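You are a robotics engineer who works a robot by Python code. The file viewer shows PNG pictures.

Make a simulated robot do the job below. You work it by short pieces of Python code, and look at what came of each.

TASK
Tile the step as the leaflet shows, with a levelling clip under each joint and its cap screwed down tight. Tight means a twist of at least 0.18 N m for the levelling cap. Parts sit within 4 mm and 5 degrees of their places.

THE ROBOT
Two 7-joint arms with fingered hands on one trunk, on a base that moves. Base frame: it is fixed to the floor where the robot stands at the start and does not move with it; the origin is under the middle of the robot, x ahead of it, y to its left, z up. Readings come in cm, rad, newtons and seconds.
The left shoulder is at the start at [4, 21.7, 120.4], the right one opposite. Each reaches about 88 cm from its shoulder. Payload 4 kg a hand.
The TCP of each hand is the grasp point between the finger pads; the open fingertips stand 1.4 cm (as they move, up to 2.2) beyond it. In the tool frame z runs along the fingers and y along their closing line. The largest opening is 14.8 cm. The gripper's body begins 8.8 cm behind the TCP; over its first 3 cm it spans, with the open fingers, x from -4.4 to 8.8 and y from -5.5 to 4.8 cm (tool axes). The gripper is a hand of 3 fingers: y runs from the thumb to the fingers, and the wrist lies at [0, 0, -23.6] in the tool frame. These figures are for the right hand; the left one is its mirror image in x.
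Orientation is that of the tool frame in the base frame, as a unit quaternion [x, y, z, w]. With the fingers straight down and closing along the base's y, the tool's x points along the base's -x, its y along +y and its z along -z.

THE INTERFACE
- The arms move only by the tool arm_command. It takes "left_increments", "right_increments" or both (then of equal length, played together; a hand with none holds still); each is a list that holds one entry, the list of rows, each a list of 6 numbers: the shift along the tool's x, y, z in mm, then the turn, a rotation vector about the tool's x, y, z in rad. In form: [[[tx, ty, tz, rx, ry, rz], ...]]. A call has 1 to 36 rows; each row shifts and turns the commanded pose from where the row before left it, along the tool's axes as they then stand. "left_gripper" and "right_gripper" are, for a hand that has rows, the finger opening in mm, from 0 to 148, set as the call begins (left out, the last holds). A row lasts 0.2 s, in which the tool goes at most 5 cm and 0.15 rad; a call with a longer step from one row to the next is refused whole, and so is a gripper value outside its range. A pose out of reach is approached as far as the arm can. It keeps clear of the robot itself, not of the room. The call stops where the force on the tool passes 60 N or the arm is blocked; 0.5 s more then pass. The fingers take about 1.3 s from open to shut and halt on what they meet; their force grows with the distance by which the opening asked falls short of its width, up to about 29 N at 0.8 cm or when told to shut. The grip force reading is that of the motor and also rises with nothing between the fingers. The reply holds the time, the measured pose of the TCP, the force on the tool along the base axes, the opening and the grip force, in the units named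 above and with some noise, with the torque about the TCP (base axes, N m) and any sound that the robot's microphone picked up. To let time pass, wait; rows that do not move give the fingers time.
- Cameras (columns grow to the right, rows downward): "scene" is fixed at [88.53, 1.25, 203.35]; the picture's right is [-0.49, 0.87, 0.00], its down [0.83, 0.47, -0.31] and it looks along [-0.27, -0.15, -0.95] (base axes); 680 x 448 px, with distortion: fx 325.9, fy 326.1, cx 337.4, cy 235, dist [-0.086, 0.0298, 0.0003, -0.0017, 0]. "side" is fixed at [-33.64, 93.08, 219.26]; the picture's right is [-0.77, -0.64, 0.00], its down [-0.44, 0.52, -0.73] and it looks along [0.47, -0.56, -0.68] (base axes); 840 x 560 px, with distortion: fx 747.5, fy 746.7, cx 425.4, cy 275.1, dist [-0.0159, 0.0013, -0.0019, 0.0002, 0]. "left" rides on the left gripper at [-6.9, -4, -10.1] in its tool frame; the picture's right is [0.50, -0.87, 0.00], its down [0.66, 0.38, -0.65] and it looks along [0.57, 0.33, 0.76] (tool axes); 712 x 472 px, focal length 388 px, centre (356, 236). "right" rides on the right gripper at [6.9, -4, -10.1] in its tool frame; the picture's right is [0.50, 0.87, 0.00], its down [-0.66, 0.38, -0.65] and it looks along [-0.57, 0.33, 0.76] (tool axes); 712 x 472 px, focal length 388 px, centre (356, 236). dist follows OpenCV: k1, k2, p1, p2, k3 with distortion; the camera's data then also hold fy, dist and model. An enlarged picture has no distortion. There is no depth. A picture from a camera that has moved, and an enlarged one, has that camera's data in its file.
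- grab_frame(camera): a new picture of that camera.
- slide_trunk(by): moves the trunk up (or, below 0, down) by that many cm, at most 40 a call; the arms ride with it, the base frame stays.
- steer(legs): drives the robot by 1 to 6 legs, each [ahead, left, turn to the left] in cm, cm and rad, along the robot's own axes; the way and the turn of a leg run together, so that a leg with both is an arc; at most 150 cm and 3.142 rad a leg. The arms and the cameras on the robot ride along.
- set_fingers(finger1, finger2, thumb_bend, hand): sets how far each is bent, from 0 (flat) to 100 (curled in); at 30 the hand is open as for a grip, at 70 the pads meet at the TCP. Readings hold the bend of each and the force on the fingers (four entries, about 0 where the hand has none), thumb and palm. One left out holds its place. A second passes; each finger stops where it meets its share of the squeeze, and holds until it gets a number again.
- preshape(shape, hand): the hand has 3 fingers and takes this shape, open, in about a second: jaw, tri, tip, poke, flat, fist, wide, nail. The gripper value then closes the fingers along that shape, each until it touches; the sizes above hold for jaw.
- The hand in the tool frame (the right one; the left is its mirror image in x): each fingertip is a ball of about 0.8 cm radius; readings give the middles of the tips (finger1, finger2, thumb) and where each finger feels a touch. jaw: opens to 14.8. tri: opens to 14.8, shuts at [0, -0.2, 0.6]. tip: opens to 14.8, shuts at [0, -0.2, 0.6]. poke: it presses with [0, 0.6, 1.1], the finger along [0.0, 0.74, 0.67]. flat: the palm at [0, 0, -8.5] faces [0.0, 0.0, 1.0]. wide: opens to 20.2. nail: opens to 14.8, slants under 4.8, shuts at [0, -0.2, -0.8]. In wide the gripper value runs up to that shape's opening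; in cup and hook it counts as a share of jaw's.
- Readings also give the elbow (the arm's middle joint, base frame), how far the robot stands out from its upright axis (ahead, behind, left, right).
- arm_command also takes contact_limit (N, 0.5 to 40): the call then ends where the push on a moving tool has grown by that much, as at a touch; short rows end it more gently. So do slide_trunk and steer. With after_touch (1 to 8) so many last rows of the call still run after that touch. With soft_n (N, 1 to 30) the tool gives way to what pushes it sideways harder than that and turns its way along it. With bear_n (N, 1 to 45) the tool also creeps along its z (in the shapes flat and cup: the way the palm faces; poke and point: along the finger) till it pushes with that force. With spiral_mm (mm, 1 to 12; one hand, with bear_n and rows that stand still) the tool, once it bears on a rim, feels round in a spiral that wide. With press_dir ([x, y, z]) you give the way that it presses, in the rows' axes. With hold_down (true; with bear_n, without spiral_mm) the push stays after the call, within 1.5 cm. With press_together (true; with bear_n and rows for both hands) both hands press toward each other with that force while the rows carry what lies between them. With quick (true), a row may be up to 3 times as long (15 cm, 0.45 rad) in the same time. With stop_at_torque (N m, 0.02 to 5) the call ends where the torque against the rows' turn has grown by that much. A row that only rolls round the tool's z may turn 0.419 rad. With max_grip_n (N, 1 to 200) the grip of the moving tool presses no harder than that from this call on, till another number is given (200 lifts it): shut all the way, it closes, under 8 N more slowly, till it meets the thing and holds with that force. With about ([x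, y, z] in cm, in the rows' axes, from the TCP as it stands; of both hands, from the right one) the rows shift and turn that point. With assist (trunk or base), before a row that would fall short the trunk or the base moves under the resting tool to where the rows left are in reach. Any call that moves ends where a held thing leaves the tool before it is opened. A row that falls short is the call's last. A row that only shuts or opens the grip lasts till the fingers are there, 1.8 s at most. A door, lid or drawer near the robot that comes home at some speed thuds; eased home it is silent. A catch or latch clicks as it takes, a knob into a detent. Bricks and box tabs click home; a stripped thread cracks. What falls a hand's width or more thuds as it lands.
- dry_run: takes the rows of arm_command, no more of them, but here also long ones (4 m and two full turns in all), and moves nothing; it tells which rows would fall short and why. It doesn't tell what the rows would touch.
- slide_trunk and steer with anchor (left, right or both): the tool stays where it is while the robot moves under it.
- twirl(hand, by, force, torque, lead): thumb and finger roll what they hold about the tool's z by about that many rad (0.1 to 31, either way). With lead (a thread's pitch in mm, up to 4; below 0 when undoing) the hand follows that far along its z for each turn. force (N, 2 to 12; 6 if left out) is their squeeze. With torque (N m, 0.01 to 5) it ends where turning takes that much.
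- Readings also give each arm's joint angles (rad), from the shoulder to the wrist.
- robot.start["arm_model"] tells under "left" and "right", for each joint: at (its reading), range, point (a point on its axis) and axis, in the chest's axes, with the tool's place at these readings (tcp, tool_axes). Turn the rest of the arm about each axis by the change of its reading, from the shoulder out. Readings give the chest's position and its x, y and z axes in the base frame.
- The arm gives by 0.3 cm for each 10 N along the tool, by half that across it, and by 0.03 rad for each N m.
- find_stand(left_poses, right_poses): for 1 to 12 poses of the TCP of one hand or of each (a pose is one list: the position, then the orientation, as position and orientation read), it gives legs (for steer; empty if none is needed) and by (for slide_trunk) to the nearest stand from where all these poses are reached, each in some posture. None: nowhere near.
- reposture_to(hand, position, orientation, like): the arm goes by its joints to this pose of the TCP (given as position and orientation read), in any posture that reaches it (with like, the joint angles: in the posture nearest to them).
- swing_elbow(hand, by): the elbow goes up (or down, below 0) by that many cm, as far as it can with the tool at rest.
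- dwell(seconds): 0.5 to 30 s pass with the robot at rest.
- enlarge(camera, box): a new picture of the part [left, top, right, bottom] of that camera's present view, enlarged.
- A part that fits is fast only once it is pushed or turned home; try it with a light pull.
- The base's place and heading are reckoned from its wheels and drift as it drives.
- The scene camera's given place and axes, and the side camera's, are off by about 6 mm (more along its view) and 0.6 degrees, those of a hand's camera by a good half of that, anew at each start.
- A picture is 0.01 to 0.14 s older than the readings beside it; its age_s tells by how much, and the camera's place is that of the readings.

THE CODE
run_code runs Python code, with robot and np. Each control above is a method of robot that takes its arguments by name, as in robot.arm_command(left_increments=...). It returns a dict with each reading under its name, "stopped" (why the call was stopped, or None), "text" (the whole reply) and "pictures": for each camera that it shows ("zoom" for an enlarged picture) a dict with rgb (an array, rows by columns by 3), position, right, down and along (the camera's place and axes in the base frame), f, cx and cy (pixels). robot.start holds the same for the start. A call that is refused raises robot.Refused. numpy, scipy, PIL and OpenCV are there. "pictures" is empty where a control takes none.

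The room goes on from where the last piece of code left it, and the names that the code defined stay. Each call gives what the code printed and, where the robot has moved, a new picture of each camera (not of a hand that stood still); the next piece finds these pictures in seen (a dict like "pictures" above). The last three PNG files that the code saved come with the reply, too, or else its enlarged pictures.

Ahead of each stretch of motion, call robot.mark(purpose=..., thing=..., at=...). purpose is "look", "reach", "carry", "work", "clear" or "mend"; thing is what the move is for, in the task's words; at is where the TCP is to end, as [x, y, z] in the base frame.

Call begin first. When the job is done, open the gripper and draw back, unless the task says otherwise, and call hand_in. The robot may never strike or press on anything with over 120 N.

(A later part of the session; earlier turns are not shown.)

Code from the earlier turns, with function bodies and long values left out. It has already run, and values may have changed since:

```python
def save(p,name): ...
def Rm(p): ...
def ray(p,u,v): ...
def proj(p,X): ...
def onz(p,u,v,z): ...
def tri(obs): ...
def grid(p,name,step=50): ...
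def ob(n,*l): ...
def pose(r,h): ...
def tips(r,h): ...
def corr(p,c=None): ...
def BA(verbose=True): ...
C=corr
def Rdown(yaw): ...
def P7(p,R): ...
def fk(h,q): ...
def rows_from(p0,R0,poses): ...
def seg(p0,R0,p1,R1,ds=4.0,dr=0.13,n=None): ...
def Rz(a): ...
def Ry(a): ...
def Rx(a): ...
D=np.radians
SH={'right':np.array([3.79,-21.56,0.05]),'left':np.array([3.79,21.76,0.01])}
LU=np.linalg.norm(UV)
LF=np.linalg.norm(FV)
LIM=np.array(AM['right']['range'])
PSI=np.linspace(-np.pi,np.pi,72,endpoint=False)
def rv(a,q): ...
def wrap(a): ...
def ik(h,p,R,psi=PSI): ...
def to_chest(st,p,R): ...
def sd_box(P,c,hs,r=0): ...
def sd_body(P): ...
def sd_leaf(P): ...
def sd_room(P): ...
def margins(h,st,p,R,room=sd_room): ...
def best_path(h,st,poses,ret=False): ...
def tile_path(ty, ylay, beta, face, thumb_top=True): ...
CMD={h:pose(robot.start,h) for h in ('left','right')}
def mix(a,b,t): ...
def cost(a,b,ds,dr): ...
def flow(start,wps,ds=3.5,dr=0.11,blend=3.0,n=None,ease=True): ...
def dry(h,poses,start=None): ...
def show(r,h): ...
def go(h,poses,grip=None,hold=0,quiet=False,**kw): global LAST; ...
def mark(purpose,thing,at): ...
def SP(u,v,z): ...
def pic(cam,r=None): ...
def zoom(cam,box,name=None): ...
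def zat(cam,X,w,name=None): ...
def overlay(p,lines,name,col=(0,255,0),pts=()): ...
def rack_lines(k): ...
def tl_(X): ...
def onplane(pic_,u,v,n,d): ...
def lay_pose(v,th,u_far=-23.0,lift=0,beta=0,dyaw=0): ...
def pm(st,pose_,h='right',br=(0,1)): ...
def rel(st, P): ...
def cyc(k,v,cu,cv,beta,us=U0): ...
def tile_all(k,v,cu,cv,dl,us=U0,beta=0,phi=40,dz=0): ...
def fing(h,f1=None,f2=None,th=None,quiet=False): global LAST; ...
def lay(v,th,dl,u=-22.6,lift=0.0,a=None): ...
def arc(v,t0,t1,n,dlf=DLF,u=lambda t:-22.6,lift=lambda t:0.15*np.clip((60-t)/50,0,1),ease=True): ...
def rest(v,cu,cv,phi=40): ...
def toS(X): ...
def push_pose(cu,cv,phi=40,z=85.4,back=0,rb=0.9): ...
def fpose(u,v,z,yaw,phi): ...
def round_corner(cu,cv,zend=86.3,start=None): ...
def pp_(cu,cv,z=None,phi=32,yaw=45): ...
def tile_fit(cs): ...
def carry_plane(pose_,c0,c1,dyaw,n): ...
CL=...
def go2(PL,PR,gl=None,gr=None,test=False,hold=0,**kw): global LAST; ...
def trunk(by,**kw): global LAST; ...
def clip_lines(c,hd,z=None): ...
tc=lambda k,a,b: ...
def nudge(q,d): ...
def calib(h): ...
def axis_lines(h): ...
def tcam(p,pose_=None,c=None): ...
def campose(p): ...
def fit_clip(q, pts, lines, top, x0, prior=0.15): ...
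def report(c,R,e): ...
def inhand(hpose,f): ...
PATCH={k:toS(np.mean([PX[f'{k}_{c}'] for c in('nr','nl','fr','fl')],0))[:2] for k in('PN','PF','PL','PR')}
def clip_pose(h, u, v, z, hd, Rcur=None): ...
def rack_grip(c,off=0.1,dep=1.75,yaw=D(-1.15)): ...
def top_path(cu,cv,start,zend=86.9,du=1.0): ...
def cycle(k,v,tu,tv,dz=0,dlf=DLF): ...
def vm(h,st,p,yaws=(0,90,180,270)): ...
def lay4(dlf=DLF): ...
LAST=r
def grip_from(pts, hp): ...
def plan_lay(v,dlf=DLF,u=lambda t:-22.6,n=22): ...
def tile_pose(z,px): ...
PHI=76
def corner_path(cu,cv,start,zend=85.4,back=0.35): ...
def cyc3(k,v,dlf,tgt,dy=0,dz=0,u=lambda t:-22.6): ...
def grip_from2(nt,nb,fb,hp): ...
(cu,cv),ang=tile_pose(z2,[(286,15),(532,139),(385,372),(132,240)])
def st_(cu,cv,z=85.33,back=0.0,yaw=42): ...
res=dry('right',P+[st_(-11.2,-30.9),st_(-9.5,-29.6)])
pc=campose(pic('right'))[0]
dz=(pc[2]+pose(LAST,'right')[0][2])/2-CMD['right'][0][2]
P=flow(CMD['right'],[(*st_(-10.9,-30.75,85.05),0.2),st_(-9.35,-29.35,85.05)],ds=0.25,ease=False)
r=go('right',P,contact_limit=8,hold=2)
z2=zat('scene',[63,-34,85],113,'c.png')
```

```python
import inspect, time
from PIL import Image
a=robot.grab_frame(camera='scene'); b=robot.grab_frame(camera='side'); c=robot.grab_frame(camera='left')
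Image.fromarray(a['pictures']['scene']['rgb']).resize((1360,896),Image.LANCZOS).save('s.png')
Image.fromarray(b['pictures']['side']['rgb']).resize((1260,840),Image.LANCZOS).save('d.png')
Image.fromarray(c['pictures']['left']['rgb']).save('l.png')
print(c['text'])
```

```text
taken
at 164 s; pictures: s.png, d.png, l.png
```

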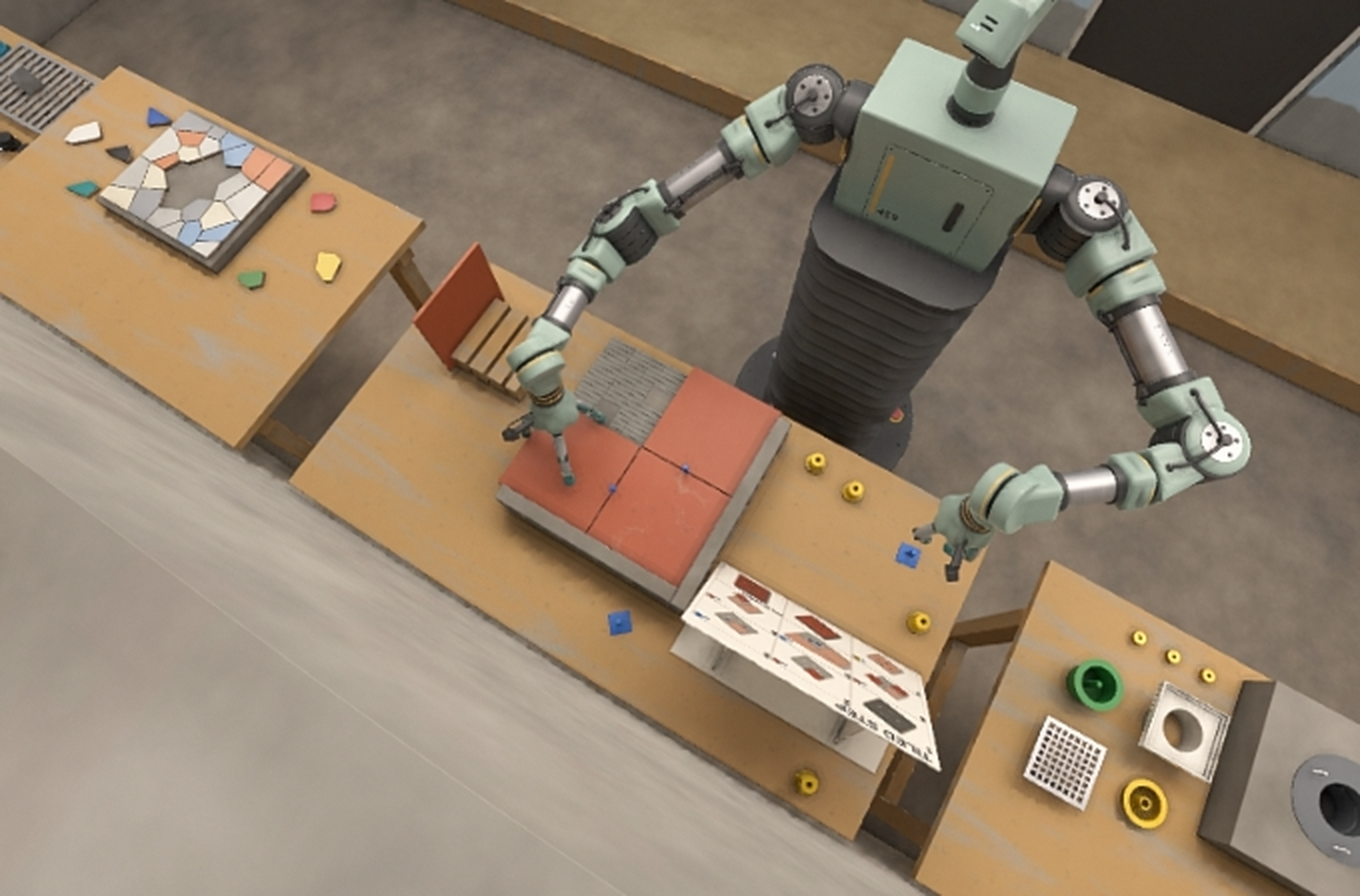

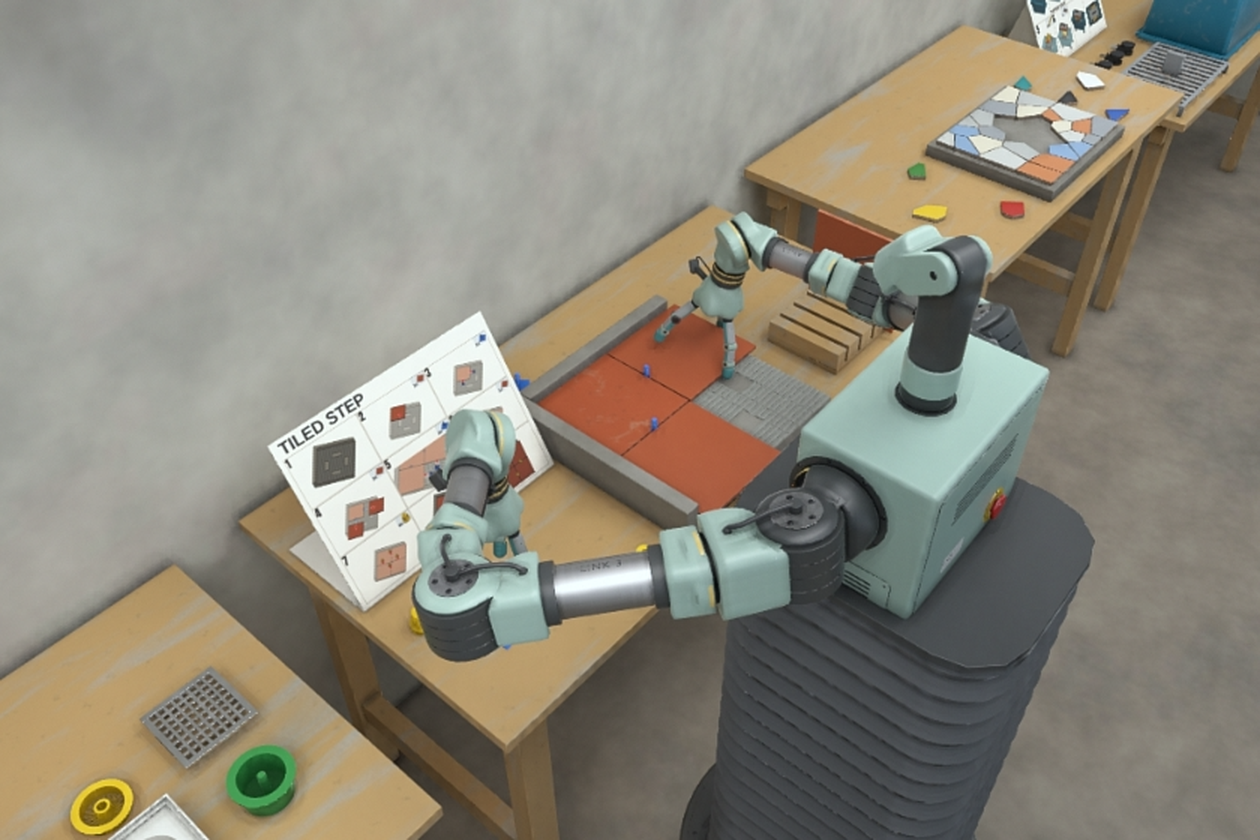

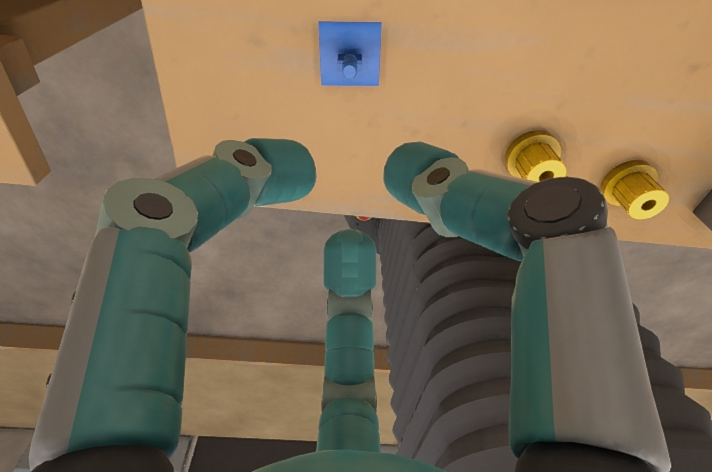

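```python
z=zat('left',np.array(CL[2])+[0,0,1],150); overlay(z,clip_lines(CL[2],95.3),'a.png')
z2=zat('scene',np.array(CL[4])+[0,0,1],60); overlay(z2,clip_lines(CL[4],128.7),'b.png')
z3=zat('scene',SP(-20,-20,85),150,'c.png')
print(CL, PATCH, CAPS if 'CAPS' in globals() else None)
print(LAST.keys())
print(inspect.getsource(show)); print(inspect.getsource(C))
```

```text
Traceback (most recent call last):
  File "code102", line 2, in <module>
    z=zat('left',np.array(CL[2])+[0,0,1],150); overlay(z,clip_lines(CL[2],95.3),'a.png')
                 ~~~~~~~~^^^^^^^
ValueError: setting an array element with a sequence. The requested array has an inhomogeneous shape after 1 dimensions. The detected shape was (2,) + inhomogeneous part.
at 164 s; pictures: none, as the robot has not moved
```

```python
print(CL, PATCH, CAPS if 'CAPS' in globals() else None)
z=zat('left',np.array(CL[2][0])+[0,0,1],150); overlay(z,clip_lines(*CL[2]),'a.png')
z2=zat('scene',np.array(CL[4][0])+[0,0,1],60); overlay(z2,clip_lines(*CL[4]),'b.png')
z3=zat('scene',SP(-20,-20,85),150,'c.png')
print(LAST.keys())
```

```text
{1: (array([50.306,  8.751, 80.   ]), np.float64(110.20697083426954)), 2: (array([47.35, 28.32, 80.  ]), 95.3), 3: (array([48.94, 36.16, 80.  ]), 95.5), 4: (array([ 85.27, -13.62,  80.  ]), 128.7)} {'PN': array([-30.396, -20.104]), 'PF': array([-10.146, -20.059]), 'PL': array([-20.29 ,  -9.958]), 'PR': array([-20.298, -30.195])} None
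dict_keys(['stopped', 'text', 't', 'left_position', 'left_orientation', 'left_wrist_force', 'left_mean force', 'left_moment', 'left_finger_gap', 'left_grip_force', 'left_shape', 'left_bend', 'left_finger forces', 'left_fingertips', 'left_joint angles', 'left_elbow', 'right_position', 'right_orientation', 'right_wrist_force', 'right_mean force', 'right_moment', 'right_finger_gap', 'right_grip_force', 'right_shape', 'right_bend', 'right_finger forces', 'right_fingertips', 'right_touch', 'right_joint angles', 'right_elbow', "right joints allow a turn about the tool's z of", 'trunk travel left (down, up)', 'robot x, y, heading', 'stands out', 'chest position', 'chest axes', 'stopped in row 12 (right hand)', 'pictures'])
at 164 s; pictures: a.png, b.png, c.png
```

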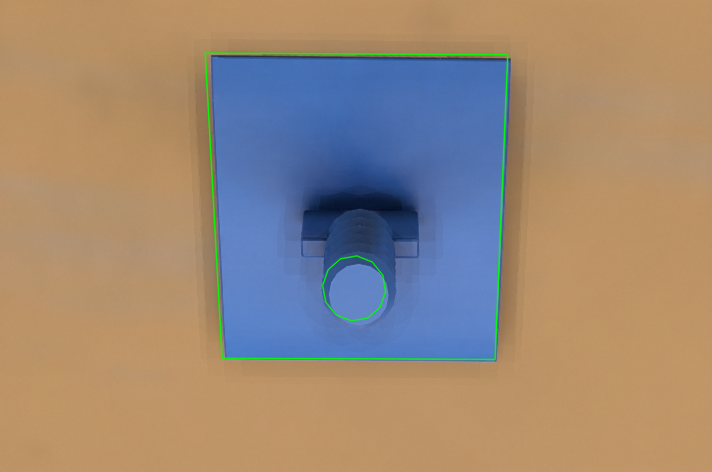

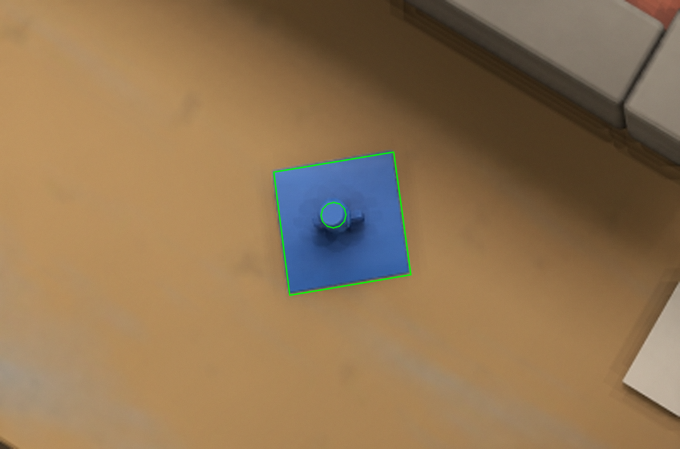

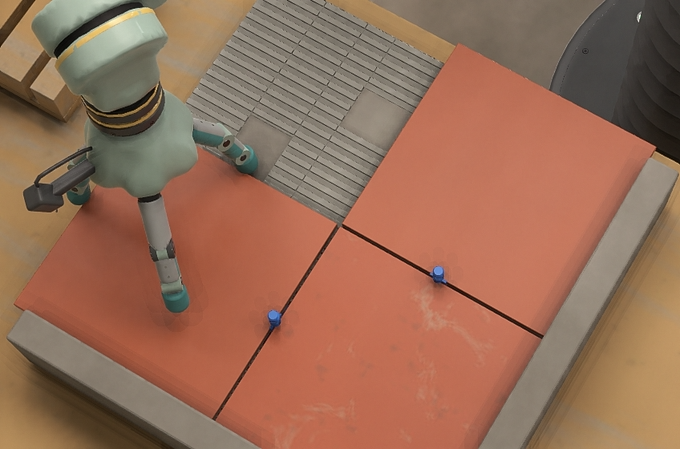

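```python
print(LU,LF,LIM, SH, len(PSI))
print(LAST['trunk travel left (down, up)'],LAST['chest position'],LAST['stands out'],LAST['robot x, y, heading'])
CAP={'A':np.array([39.71,4.5,80]),'B':np.array([41.40,13.43,80]),'C':np.array([58.34,35.01,80]),'D':np.array([93.09,28.8,80])}
def colx(th): return 12.5*abs(np.cos(th))+6.7*abs(np.sin(th))+9
res=[]
for h,ths,yaws in (('left',(-60,-70,-80,-90,-100),(240,0,-120)),('right',(60,70,80,90,100),(0,120))):
    for th in ths:
        x=31.3-colx(D(th))
        y=33-np.sqrt(max(0,30**2-(38-x)**2))
        for zc in (112,116,120,124,128):
            for yw in yaws[:2]:
                m=margins(h,(x,y,D(th),zc),CAP['D']+[0,0,3.0],Rdown(D(yw)))
                if m is None: continue
                q,jm,cb,cr,E=m; sc=np.minimum(jm,np.minimum(cb,cr+1)[None]/12); i=np.unravel_index(sc.argmax(),sc.shape)
                res.append((round(sc.max(),2),h,th,round(x,1),round(y,1),zc,yw,round(jm[i],2),round(cb[i[1]],1),round(cr[i[1]],1),q[i].round(2),E[i[1]].round(0)))
for h in ('left','right'):
    for r_ in sorted([r for r in res if r[1]==h],key=lambda r:-r[0])[:8]: print(r_)
```

```text
36.62308015445998 27.961401967712565 [[-1.152  2.967]
 [-0.401  2.566]
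 [-2.566  2.566]
 [ 0.035  2.513]
 [-2.862  2.862]
 [-2.862  2.862]
 [-3.002  3.002]] {'right': array([  3.79, -21.56,   0.05]), 'left': array([ 3.79, 21.76,  0.01])} 72
[-43.7, 6.9] [0.11, -0.12, 126.74] [70.0, 27.6, 55.6, 50.8] [-0.08, 0.1, -0.002]
(np.float64(0.21), 'left', -80, np.float64(13.5), np.float64(15.6), 116, 240, np.float64(0.34), np.float64(20.8), np.float64(1.5), array([2.63, 1.31, 1.66, 0.98, 0.26, 1.07, 0.25]), array([ 72.,  19., 121.]))
(np.float64(0.21), 'left', -80, np.float64(13.5), np.float64(15.6), 116, 0, np.float64(0.34), np.float64(20.8), np.float64(1.5), array([2.63, 1.31, 1.66, 0.98, 0.26, 1.07, 2.34]), array([ 72.,  19., 121.]))
(np.float64(0.21), 'left', -80, np.float64(13.5), np.float64(15.6), 120, 240, np.float64(0.34), np.float64(21.0), np.float64(1.5), array([2.63, 1.4 , 1.75, 0.91, 0.18, 1.01, 0.33]), array([ 72.,  20., 123.]))
(np.float64(0.21), 'left', -80, np.float64(13.5), np.float64(15.6), 120, 0, np.float64(0.34), np.float64(21.0), np.float64(1.5), array([2.63, 1.4 , 1.75, 0.91, 0.18, 1.01, 2.42]), array([ 72.,  20., 123.]))
(np.float64(0.21), 'left', -80, np.float64(13.5), np.float64(15.6), 124, 240, np.float64(0.46), np.float64(21.1), np.float64(1.5), array([2.51, 1.5 , 1.96, 0.82, 0.08, 0.98, 0.41]), array([ 72.,  21., 123.]))
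(np.float64(0.21), 'left', -80, np.float64(13.5), np.float64(15.6), 124, 0, np.float64(0.46), np.float64(21.1), np.float64(1.5), array([2.51, 1.5 , 1.96, 0.82, 0.08, 0.98, 2.5 ]), array([ 72.,  21., 123.]))
(np.float64(0.21), 'left', -80, np.float64(13.5), np.float64(15.6), 128, 240, np.float64(0.32), np.float64(20.5), np.float64(1.5), array([-0.71,  1.49, -0.85,  0.67, -0.26,  0.98,  0.56]), array([ 71.,  24., 123.]))
(np.float64(0.21), 'left', -80, np.float64(13.5), np.float64(15.6), 128, 0, np.float64(0.32), np.float64(20.5), np.float64(1.5), array([-0.71,  1.49, -0.85,  0.67, -0.26,  0.98,  2.66]), array([ 71.,  24., 123.]))
(np.float64(0.21), 'right', 80, np.float64(13.5), np.float64(15.6), 116, 120, np.float64(0.21), np.float64(19.4), np.float64(1.5), array([-0.94,  2.01, -0.49,  0.96, -0.38,  1.01,  1.06]), array([ 71.,  23., 122.]))
(np.float64(0.21), 'right', 80, np.float64(13.5), np.float64(15.6), 128, 120, np.float64(0.29), np.float64(19.2), np.float64(1.5), array([ 1.19,  1.29, -2.28,  0.65, -0.92,  1.07,  1.21]), array([ 71.,  20., 122.]))
(np.float64(0.21), 'right', 90, np.float64(15.6), np.float64(13.0), 112, 0, np.float64(0.45), np.float64(19.0), np.float64(1.5), array([ 2.37,  1.05,  2.05,  1.15, -2.41, -1.01,  0.2 ]), array([ 70.,  29., 122.]))
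(np.float64(0.21), 'right', 90, np.float64(15.6), np.float64(13.0), 112, 120, np.float64(0.29), np.float64(19.6), np.float64(1.5), array([ 2.68,  1.12,  2.08,  1.15, -0.25,  0.96,  1.  ]), array([ 71.,  24., 123.]))
(np.float64(0.21), 'right', 90, np.float64(15.6), np.float64(13.0), 116, 0, np.float64(0.32), np.float64(19.1), np.float64(1.5), array([2.1 , 1.06, 2.14, 1.11, 0.42, 1.03, 2.68]), array([ 70.,  31., 123.]))
(np.float64(0.21), 'right', 90, np.float64(15.6), np.float64(13.0), 116, 120, np.float64(0.39), np.float64(20.0), np.float64(1.5), array([ 2.57,  1.2 ,  2.18,  1.11, -0.24,  0.9 ,  1.02]), array([ 72.,  24., 124.]))
(np.float64(0.21), 'right', 90, np.float64(15.6), np.float64(13.0), 120, 0, np.float64(0.3), np.float64(19.2), np.float64(1.5), array([1.88, 1.08, 2.27, 1.05, 0.54, 1.02, 2.64]), array([ 71.,  32., 123.]))
(np.float64(0.21), 'right', 90, np.float64(15.6), np.float64(13.0), 120, 120, np.float64(0.22), np.float64(20.3), np.float64(1.5), array([ 2.39,  1.27,  2.34,  1.05, -0.23,  0.86,  1.03]), array([ 73.,  24., 125.]))
at 164 s; pictures: none, as the robot has not moved
```

```python
def box(x0,x1,y0,y1,z0,z1):
    L=[]
    for z in (z0,z1): L.append([[x0,y0,z],[x1,y0,z],[x1,y1,z],[x0,y1,z],[x0,y0,z]])
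    for x in (x0,x1):
        for y in (y0,y1): L.append([[x,y,z0],[x,y,z1]])
    return L
edge=[[SP(-42.2,-78.9,80),SP(-42.2,48.5,80),SP(21.8,48.5,80),SP(21.8,-78.9,80)]]
z=zoom('side',[250,330,595,560]); overlay(z,box(38,43,33,38,0,76)+edge,'a.png')
z=zoom('scene',[330,170,570,330]); overlay(z,box(38,43,33,38,0,76)+edge+[[[27.6*np.cos(t),27.6*np.sin(t),h] for t in np.linspace(0,6.3,40)] for h in (20,)],'b.png')
p=pic('left'); overlay(p,box(38,43,33,38,0,76)+edge,'c.png')
print(LAST['left_joint angles'],LAST['left_elbow'])
```

```text
[1.421, 0.92, -1.553, 1.855, -2.255, 1.813, -0.581] [28.32, 48.92, 123.24]
at 164 s; pictures: a.png, b.png, c.png
```

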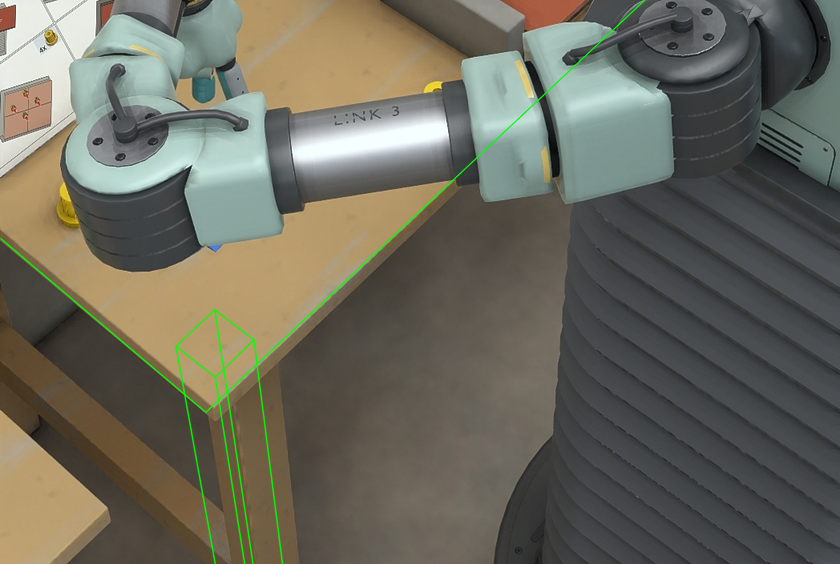

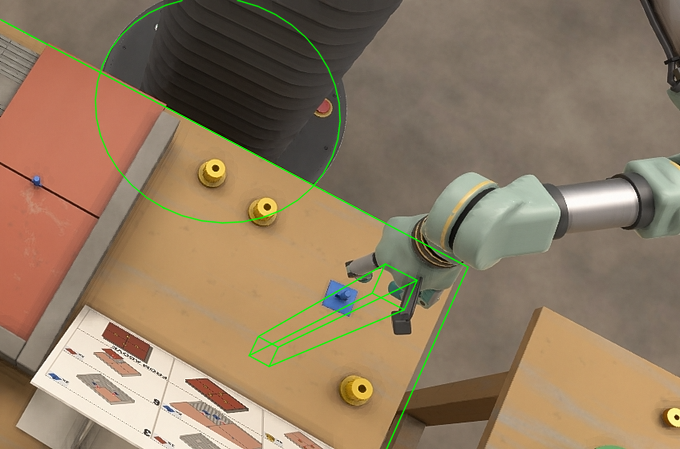

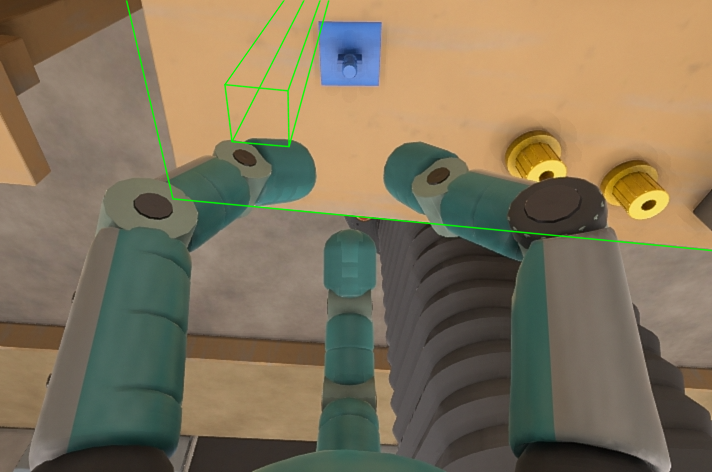

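```python
def col_outline(st,z):
    P=[]
    for sx,sy,a0 in ((1,1,0),(-1,1,90),(-1,-1,180),(1,-1,270)):
        P+=[[12.5*sx+9*np.cos(D(a0+t)),6.7*sy+9*np.sin(D(a0+t)),z] for t in np.linspace(0,90,7)]
    P.append(P[0]); return np.array(P)@Rz(st[2]).T+[st[0],st[1],0]
z=zoom('side',[400,230,840,523]); overlay(z,[col_outline((0,0,0),h) for h in (114.7,80)],'a.png')
z=zoom('scene',[330,60,570,260]); overlay(z,[col_outline((0,0,0),h) for h in (114.7,80)],'b.png')
def leafclear(h,st,p,R):
    m=margins(h,st,p,R)
    if m is None: return None
    q,jm,cb,cr,E=m; Wp=p-23.57*R[:,2]; Sp=Rz(st[2])@SH[h]+[st[0],st[1],st[3]]
    t=np.linspace(0,1,15)[None,:,None]; F=E[:,None]+(Wp-E)[:,None]*t; U=Sp+(E-Sp)[:,None]*t
    lc=np.minimum(sd_leaf(F).min(1),sd_leaf(U).min(1)-1)
    return q,jm,lc,E
for st in [(14,12,-85),(14.5,11.5,-90),(13.3,13,-80),(12.5,13,-80),(13,12,-85),(12.3,14.3,-75)]:
    for zc in (112,116,120,124):
        o=leafclear('left',(st[0],st[1],D(st[2]),zc),CAP['D']+[0,0,3.0],Rdown(D(240)))
        if o is None: print(st,zc,None); continue
        q,jm,lc,E=o; i=lc.argmax(); ok=np.where(lc>6)[0]
        print(st,zc,'leg',round(np.hypot(36.7-st[0],32-st[1])-27.6,1),'col',round(33.3-st[0]-colx(D(st[2])),1),'best lc',lc[i].round(1),'E',E[i].round(0),'n ok',len(ok),'jm',jm[:,i].round(2),'q',q[jm[:,i].argmax(),i].round(2))
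```

```text
(14, 12, -85) 112 leg 2.7 col 2.5 best lc 6.0 E [ 71.  19. 120.] n ok 0 jm [-0.64 -0.64  0.32  0.24] q [ 0.47  1.91 -2.24  0.93 -0.09  1.13  0.32]
(14, 12, -85) 116 leg 2.7 col 2.5 best lc 6.4 E [ 71.  20. 121.] n ok 11 jm [-0.8  -0.8   0.17  0.17] q [ 0.63  1.84 -2.39  0.88 -0.07  1.08  0.34]
(14, 12, -85) 120 leg 2.7 col 2.5 best lc 6.6 E [ 71.  20. 122.] n ok 14 jm [-1.06 -1.06 -0.12 -0.12] q [ 0.93  1.78 -2.68  0.81 -0.06  1.05  0.35]
(14, 12, -85) 124 leg 2.7 col 2.5 best lc 6.6 E [ 71.  20. 122.] n ok 15 jm [-0.5  -0.5  -0.49 -0.49] q [ 1.49  1.75  3.06  0.7  -0.07  1.05  0.36]
(14.5, 11.5, -90) 112 leg 2.6 col 3.1 best lc 5.8 E [ 71.  18. 119.] n ok 0 jm [-0.9  -0.9  -0.04 -0.04] q [ 0.73  1.94 -2.61  0.88 -0.01  1.17  0.22]
(14.5, 11.5, -90) 116 leg 2.6 col 3.1 best lc 6.1 E [ 71.  19. 120.] n ok 7 jm [-1.03 -1.03 -0.17 -0.17] q [ 0.96  1.92 -2.74  0.83 -0.09  1.11  0.29]
(14.5, 11.5, -90) 120 leg 2.6 col 3.1 best lc 6.3 E [ 71.  19. 121.] n ok 11 jm [-0.75 -0.75 -0.43 -0.43] q [ 1.24  1.89 -3.    0.75 -0.08  1.09  0.31]
(14.5, 11.5, -90) 124 leg 2.6 col 3.1 best lc 6.2 E [ 71.  19. 121.] n ok 10 jm [-0.38 -0.38 -0.37 -0.37] q [ 1.61  1.88  2.93  0.63 -0.09  1.1   0.32]
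(13.3, 13, -80) 112 leg 2.5 col 2.2 best lc 6.0 E [ 70.  20. 120.] n ok 3 jm [-0.23 -0.23  0.6   0.24] q [ 0.06  1.88 -1.82  0.95 -0.09  1.11  0.37]
(13.3, 13, -80) 116 leg 2.5 col 2.2 best lc 6.4 E [ 71.  21. 121.] n ok 11 jm [-0.28 -0.28  0.56  0.23] q [ 0.1   1.8  -1.85  0.91 -0.07  1.06  0.39]
(13.3, 13, -80) 120 leg 2.5 col 2.2 best lc 6.7 E [ 71.  21. 122.] n ok 15 jm [-0.4  -0.4   0.49  0.22] q [ 0.22  1.71 -1.97  0.84 -0.06  1.03  0.4 ]
(13.3, 13, -80) 124 leg 2.5 col 2.2 best lc 6.7 E [ 71.  21. 122.] n ok 16 jm [-1.01 -1.01 -0.15 -0.15] q [ 0.98  1.62 -2.72  0.73 -0.06  1.03  0.41]
(12.5, 13, -80) 112 leg 3.2 col 3.0 best lc 5.6 E [ 70.  21. 119.] n ok 0 jm [-0.25 -0.25  0.53  0.25] q [ 0.07  1.86 -1.83  0.88 -0.11  1.16  0.37]
(12.5, 13, -80) 116 leg 3.2 col 3.0 best lc 6.0 E [ 70.  21. 120.] n ok 0 jm [-0.3  -0.3   0.48  0.23] q [ 0.13  1.77 -1.88  0.83 -0.09  1.11  0.38]
(12.5, 13, -80) 120 leg 3.2 col 3.0 best lc 6.2 E [ 70.  21. 121.] n ok 8 jm [-0.48 -0.48  0.41  0.23] q [ 0.3   1.68 -2.05  0.76 -0.08  1.09  0.4 ]
(12.5, 13, -80) 124 leg 3.2 col 3.0 best lc 6.1 E [ 70.  21. 121.] n ok 6 jm [-0.15 -0.15 -0.14 -0.14] q [ 1.84  1.61  2.7   0.63 -0.09  1.1   0.41]
(13, 12, -85) 112 leg 3.4 col 3.5 best lc 5.5 E [ 70.  19. 119.] n ok 0 jm [-0.7  -0.7   0.27  0.25] q [ 0.53  1.88 -2.3   0.84 -0.12  1.19  0.32]
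(13, 12, -85) 116 leg 3.4 col 3.5 best lc 5.8 E [ 70.  20. 120.] n ok 0 jm [-0.9  -0.9   0.08  0.08] q [ 0.73  1.82 -2.49  0.79 -0.1   1.14  0.33]
(13, 12, -85) 120 leg 3.4 col 3.5 best lc 6.0 E [ 70.  20. 120.] n ok 0 jm [-0.88 -0.88 -0.3  -0.3 ] q [ 1.11  1.76 -2.86  0.71 -0.1   1.12  0.35]
(13, 12, -85) 124 leg 3.4 col 3.5 best lc 5.8 E [ 70.  20. 120.] n ok 0 jm [-0.22 -0.22 -0.21 -0.21] q [ 1.77  1.76  2.78  0.57 -0.11  1.14  0.36]
(12.3, 14.3, -75) 112 leg 2.5 col 2.3 best lc 5.8 E [ 69.  23. 120.] n ok 0 jm [0.09 0.09 0.57 0.13] q [-0.27  1.89 -1.38  0.92 -0.2   1.12  0.48]
(12.3, 14.3, -75) 116 leg 2.5 col 2.3 best lc 6.2 E [ 70.  23. 121.] n ok 8 jm [0.19 0.12 0.53 0.12] q [-0.36  1.81 -1.29  0.88 -0.18  1.07  0.5 ]
(12.3, 14.3, -75) 120 leg 2.5 col 2.3 best lc 6.4 E [ 70.  23. 122.] n ok 12 jm [0.4  0.11 0.46 0.11] q [-0.57  1.72 -1.08  0.81 -0.17  1.05  0.51]
(12.3, 14.3, -75) 124 leg 2.5 col 2.3 best lc 6.4 E [ 70.  23. 122.] n ok 12 jm [-0.29 -0.29 -0.22 -0.22] q [-1.37  1.65 -0.28  0.69 -0.17  1.05  0.51]
at 164 s; pictures: a.png, b.png
```

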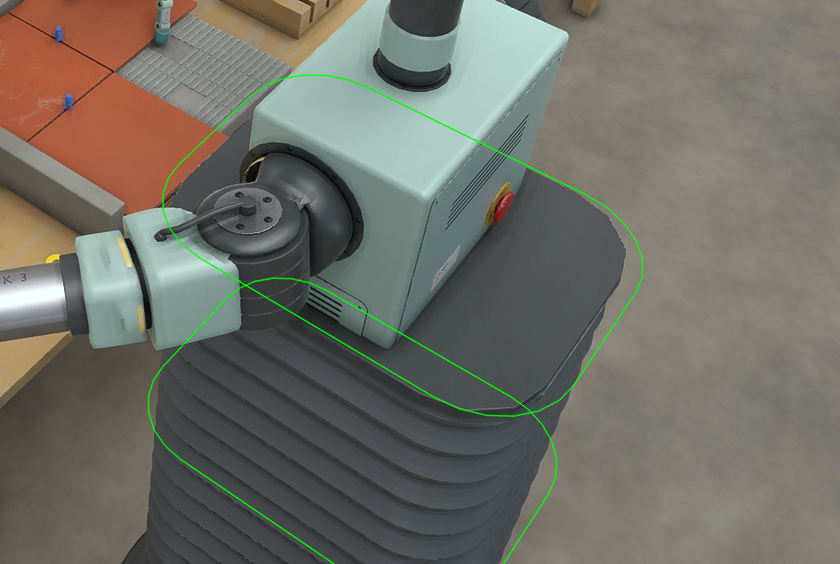

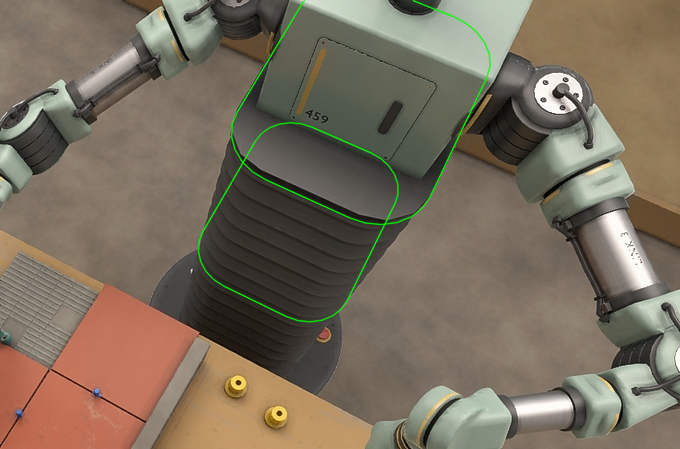

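```python
def arm_lines(r,h,rad=(4,),ds=(0,5,10,15,20)):
    p,R=pose(r,h); Wp=p-23.57*R[:,2]; E=np.array(r[h+'_elbow']); d=(E-Wp)/np.linalg.norm(E-Wp); a=np.cross(d,[0,0,1]); a/=np.linalg.norm(a); b=np.cross(d,a)
    L=[[p,Wp,E]]
    for s in ds:
        for q in rad: L.append([Wp+d*s+q*(a*np.cos(t)+b*np.sin(t)) for t in np.linspace(0,2*np.pi,17)])
    return L,Wp,E
L,Wp,E=arm_lines(LAST,'right'); z=zat('side',(Wp*2+E)/3,170); overlay(z,L,'a.png')
L,Wp,E=arm_lines(LAST,'left'); z=zat('scene',(Wp+E)/2,200); overlay(z,L,'b.png')
Ql=Rz(D(-1.15))@Ry(D(30.6)); lf=[np.array([73.9,18.2,93.5])+Ql@[0,a,b] for a,b in ((-21,-15),(21,-15),(21,15),(-21,15),(-21,-15))]
wall=[[SP(21.8,-78.9,80),SP(21.8,48.5,80)],[SP(24,-78.9,80),SP(24,48.5,80)]]
z=zat('scene',[85,18,95],220); overlay(z,[lf]+wall,'c.png'); print(lf)
```

```text
[array([65.844, -2.643, 80.589]), array([66.687, 39.349, 80.589]), array([ 81.956,  39.043, 106.411]), array([ 81.113,  -2.949, 106.411]), array([65.844, -2.643, 80.589])]
at 164 s; pictures: a.png, b.png, c.png
```

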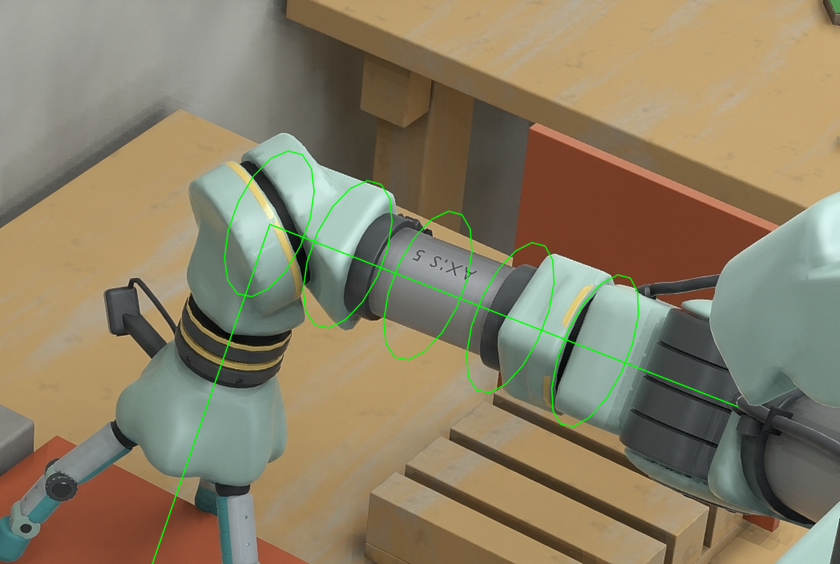

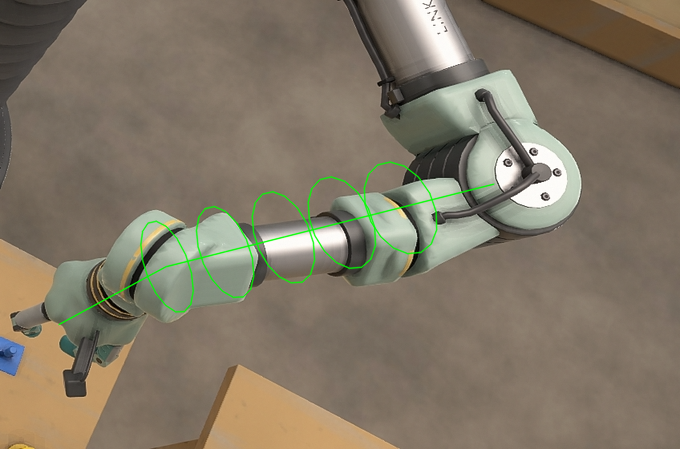

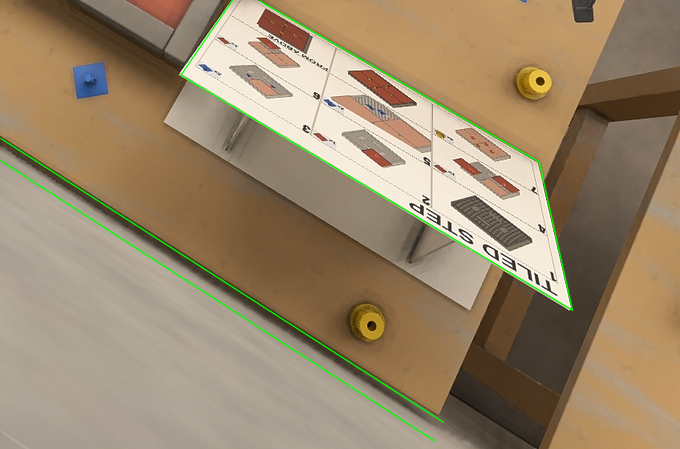

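```python
z=zoom('side',[250,330,595,560]); print('wall foot',[onz(C(z),u,v,0) for u,v in ((35,342),(72,307))])
p,R=CMD['right']
P1=[(p+[-.3,-.3,.45],R),(p+[-.8,-.8,2.2],R),(p+[-1.8,-1.2,4.6],R)]
park=(np.array([46.,-45.,106.]),Rdown(D(-91.15)))
PR_=flow(P1[-1],[park],ds=3.2,dr=0.12)
Rl=Rdown(D(125.3)); g=np.array(CL[2][0])+[0,0,2.85]+Rl@np.array([-0.04,0.13,0])
PL_=flow(CMD['left'],[(g+[0,0,4],Rl,1.0),(g,Rl)],n=len(PR_))
print(len(PR_),dry('right',P1+PR_),dry('left',PL_))
mark('clear','third tile',P1[-1][0]); r=go('right',P1,quiet=True); print(r['stopped'],r['right_wrist_force'])
if not r['stopped']:
    mark('reach','levelling clip',g); r=go2(PL_,PR_,gr=44)
    z=zoom('left',[206,50,506,250]); overlay(z,clip_lines(*CL[2]),'a.png')
```

```text
wall foot [array([99.158, 20.802,  0.   ]), array([99.443, 13.663,  0.   ])]
9 every row is in reach every row is in reach
None [-0.3, 0.7, -0.6]
left t 168.7 stop: None 
 pos [47.1  28.34 82.76] err [-0.208 -0.109 -0.09 ] rot err deg [0.04  0.253 0.085] 
 F [0.3, -0.6, 0.0] M [0.01, -0.01, 0.0] gap 2.78 grip 0.0 ff [0.1, 0.0, 0.1, 0.0, 0.0, 0.0] 
 tips [[-1.92, 1.06, 0.58], [1.87, 1.08, 0.62], [0.02, -2.14, 0.65]] q [1.133, 0.843, -1.576, 1.676, -2.349, 1.52, -0.513] elbow [28.08, 46.95, 115.41] chest [0.24, 0.01, 126.7]
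  left joints allow a turn about the tool's z of : [2.793, -3.84]
  right joints allow a turn about the tool's z of : [5.061, -1.222]
right t 168.7 stop: None 
 pos [ 46.05 -44.76 105.97] err [ 0.05  0.24 -0.03] rot err deg [ 0.341 -0.233 -0.11 ] 
 F [0.3, 0.3, -1.0] M [-0.04, -0.01, 0.0] gap 4.39 grip 0.0 ff [0.0, 0.0, 0.0, 0.0, 0.1, 0.0] 
 tips [[2.68, 1.51, 0.62], [-2.59, 1.56, 0.66], [-0.04, -3.02, 0.55]] q [1.353, 1.189, -1.175, 1.677, -2.405, 2.201, -1.857] elbow [20.23, -54.53, 124.73] chest [0.24, 0.01, 126.7]
  left joints allow a turn about the tool's z of : [2.793, -3.84]
  right joints allow a turn about the tool's z of : [5.061, -1.222]
at 169 s; pictures: scene, right, left, side, a.png
```

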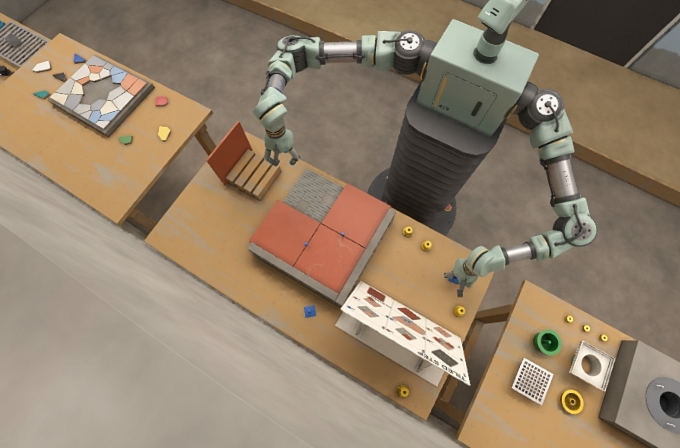

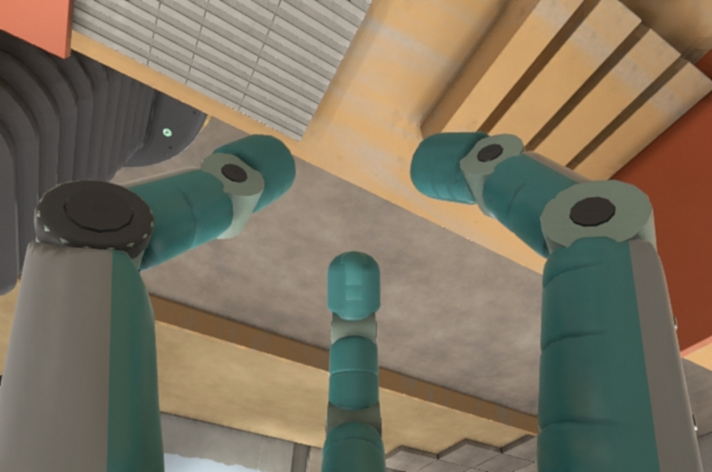

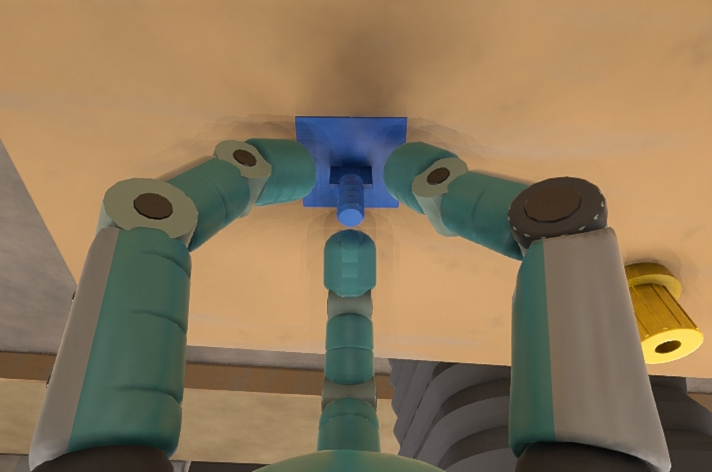

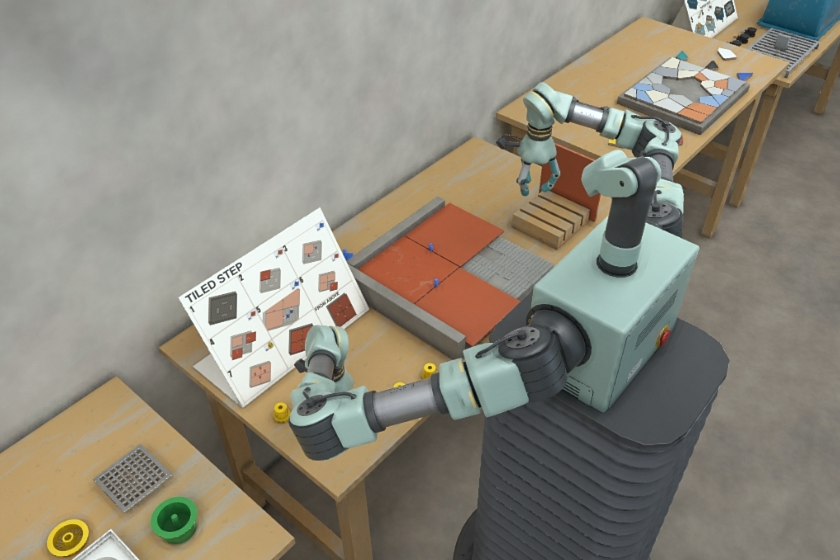

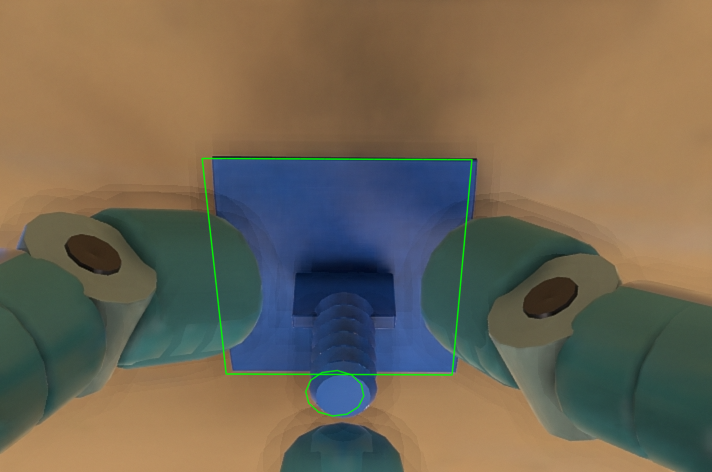

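```python
r=go('left',[],grip=0,hold=4,max_grip_n=8); print(r['left_bend'])
z=zoom('left',[206,50,506,250],'a.png')
if r['left_finger_gap']>0.3 and not r['stopped']:
    p,R=CMD['left']; up=(np.array([46.5,25.5,94.]),Rdown(D(165)))
    mark('carry','levelling clip',SP(-22.6,-30.2,87.1))
    r=go('left',flow(CMD['left'],[(p+[0,0,2.5],R,1.0),up],ds=2.8,dr=0.12))
    z=zoom('left',[206,50,506,250],'b.png')
```

```text
left t 170.7 stop: None 
 pos [47.1  28.34 82.76] err [-0.208 -0.109 -0.09 ] rot err deg [0.04  0.253 0.085] 
 F [0.3, -0.3, 1.1] M [-0.03, 0.02, 0.02] gap 0.62 grip 8.5 ff [7.2, 6.8, 0.1, 0.0, 7.8, 0.1] 
 tips [[-0.74, 0.49, 0.6], [0.77, 0.44, 0.43], [0.06, -1.23, 0.61]] q [1.133, 0.843, -1.576, 1.676, -2.349, 1.52, -0.513] elbow [28.08, 46.95, 115.41] chest [0.25, 0.01, 126.7]
  left_mean force : [-0.02, 0.01, 0.15]
  left_touch : [[-0.33, 0.0, 0.66], [0.29, 0.08, 0.53], [0.03, -0.61, 0.64]]
  right_mean force : [0.01, 0.0, 0.0]
  left joints allow a turn about the tool's z of : [2.793, -3.84]
[70.0, 70.0, 68.0]
left t 172.8 stop: None 
 pos [46.25 25.36 94.11] err [-0.25 -0.14  0.11] rot err deg [ 0.161 -0.021  0.207] 
 F [0.2, 0.6, -0.4] M [0.0, -0.04, 0.03] gap 0.61 grip 7.6 ff [6.6, 6.7, 0.0, 0.0, 8.1, 0.0] 
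 tips [[-0.76, 0.41, 0.63], [0.73, 0.4, 0.44], [0.06, -1.23, 0.61]] q [1.267, 0.864, -1.44, 1.887, -2.382, 1.861, 0.164] elbow [28.67, 47.55, 119.45] chest [0.24, 0.01, 126.7]
  left_touch : [[-0.29, 0.07, 0.58], [0.43, 0.02, 0.54], [0.0, -0.64, 0.69]]
  left joints allow a turn about the tool's z of : [3.491, -3.142]
at 173 s; pictures: scene, left, side, a.png, b.png
```

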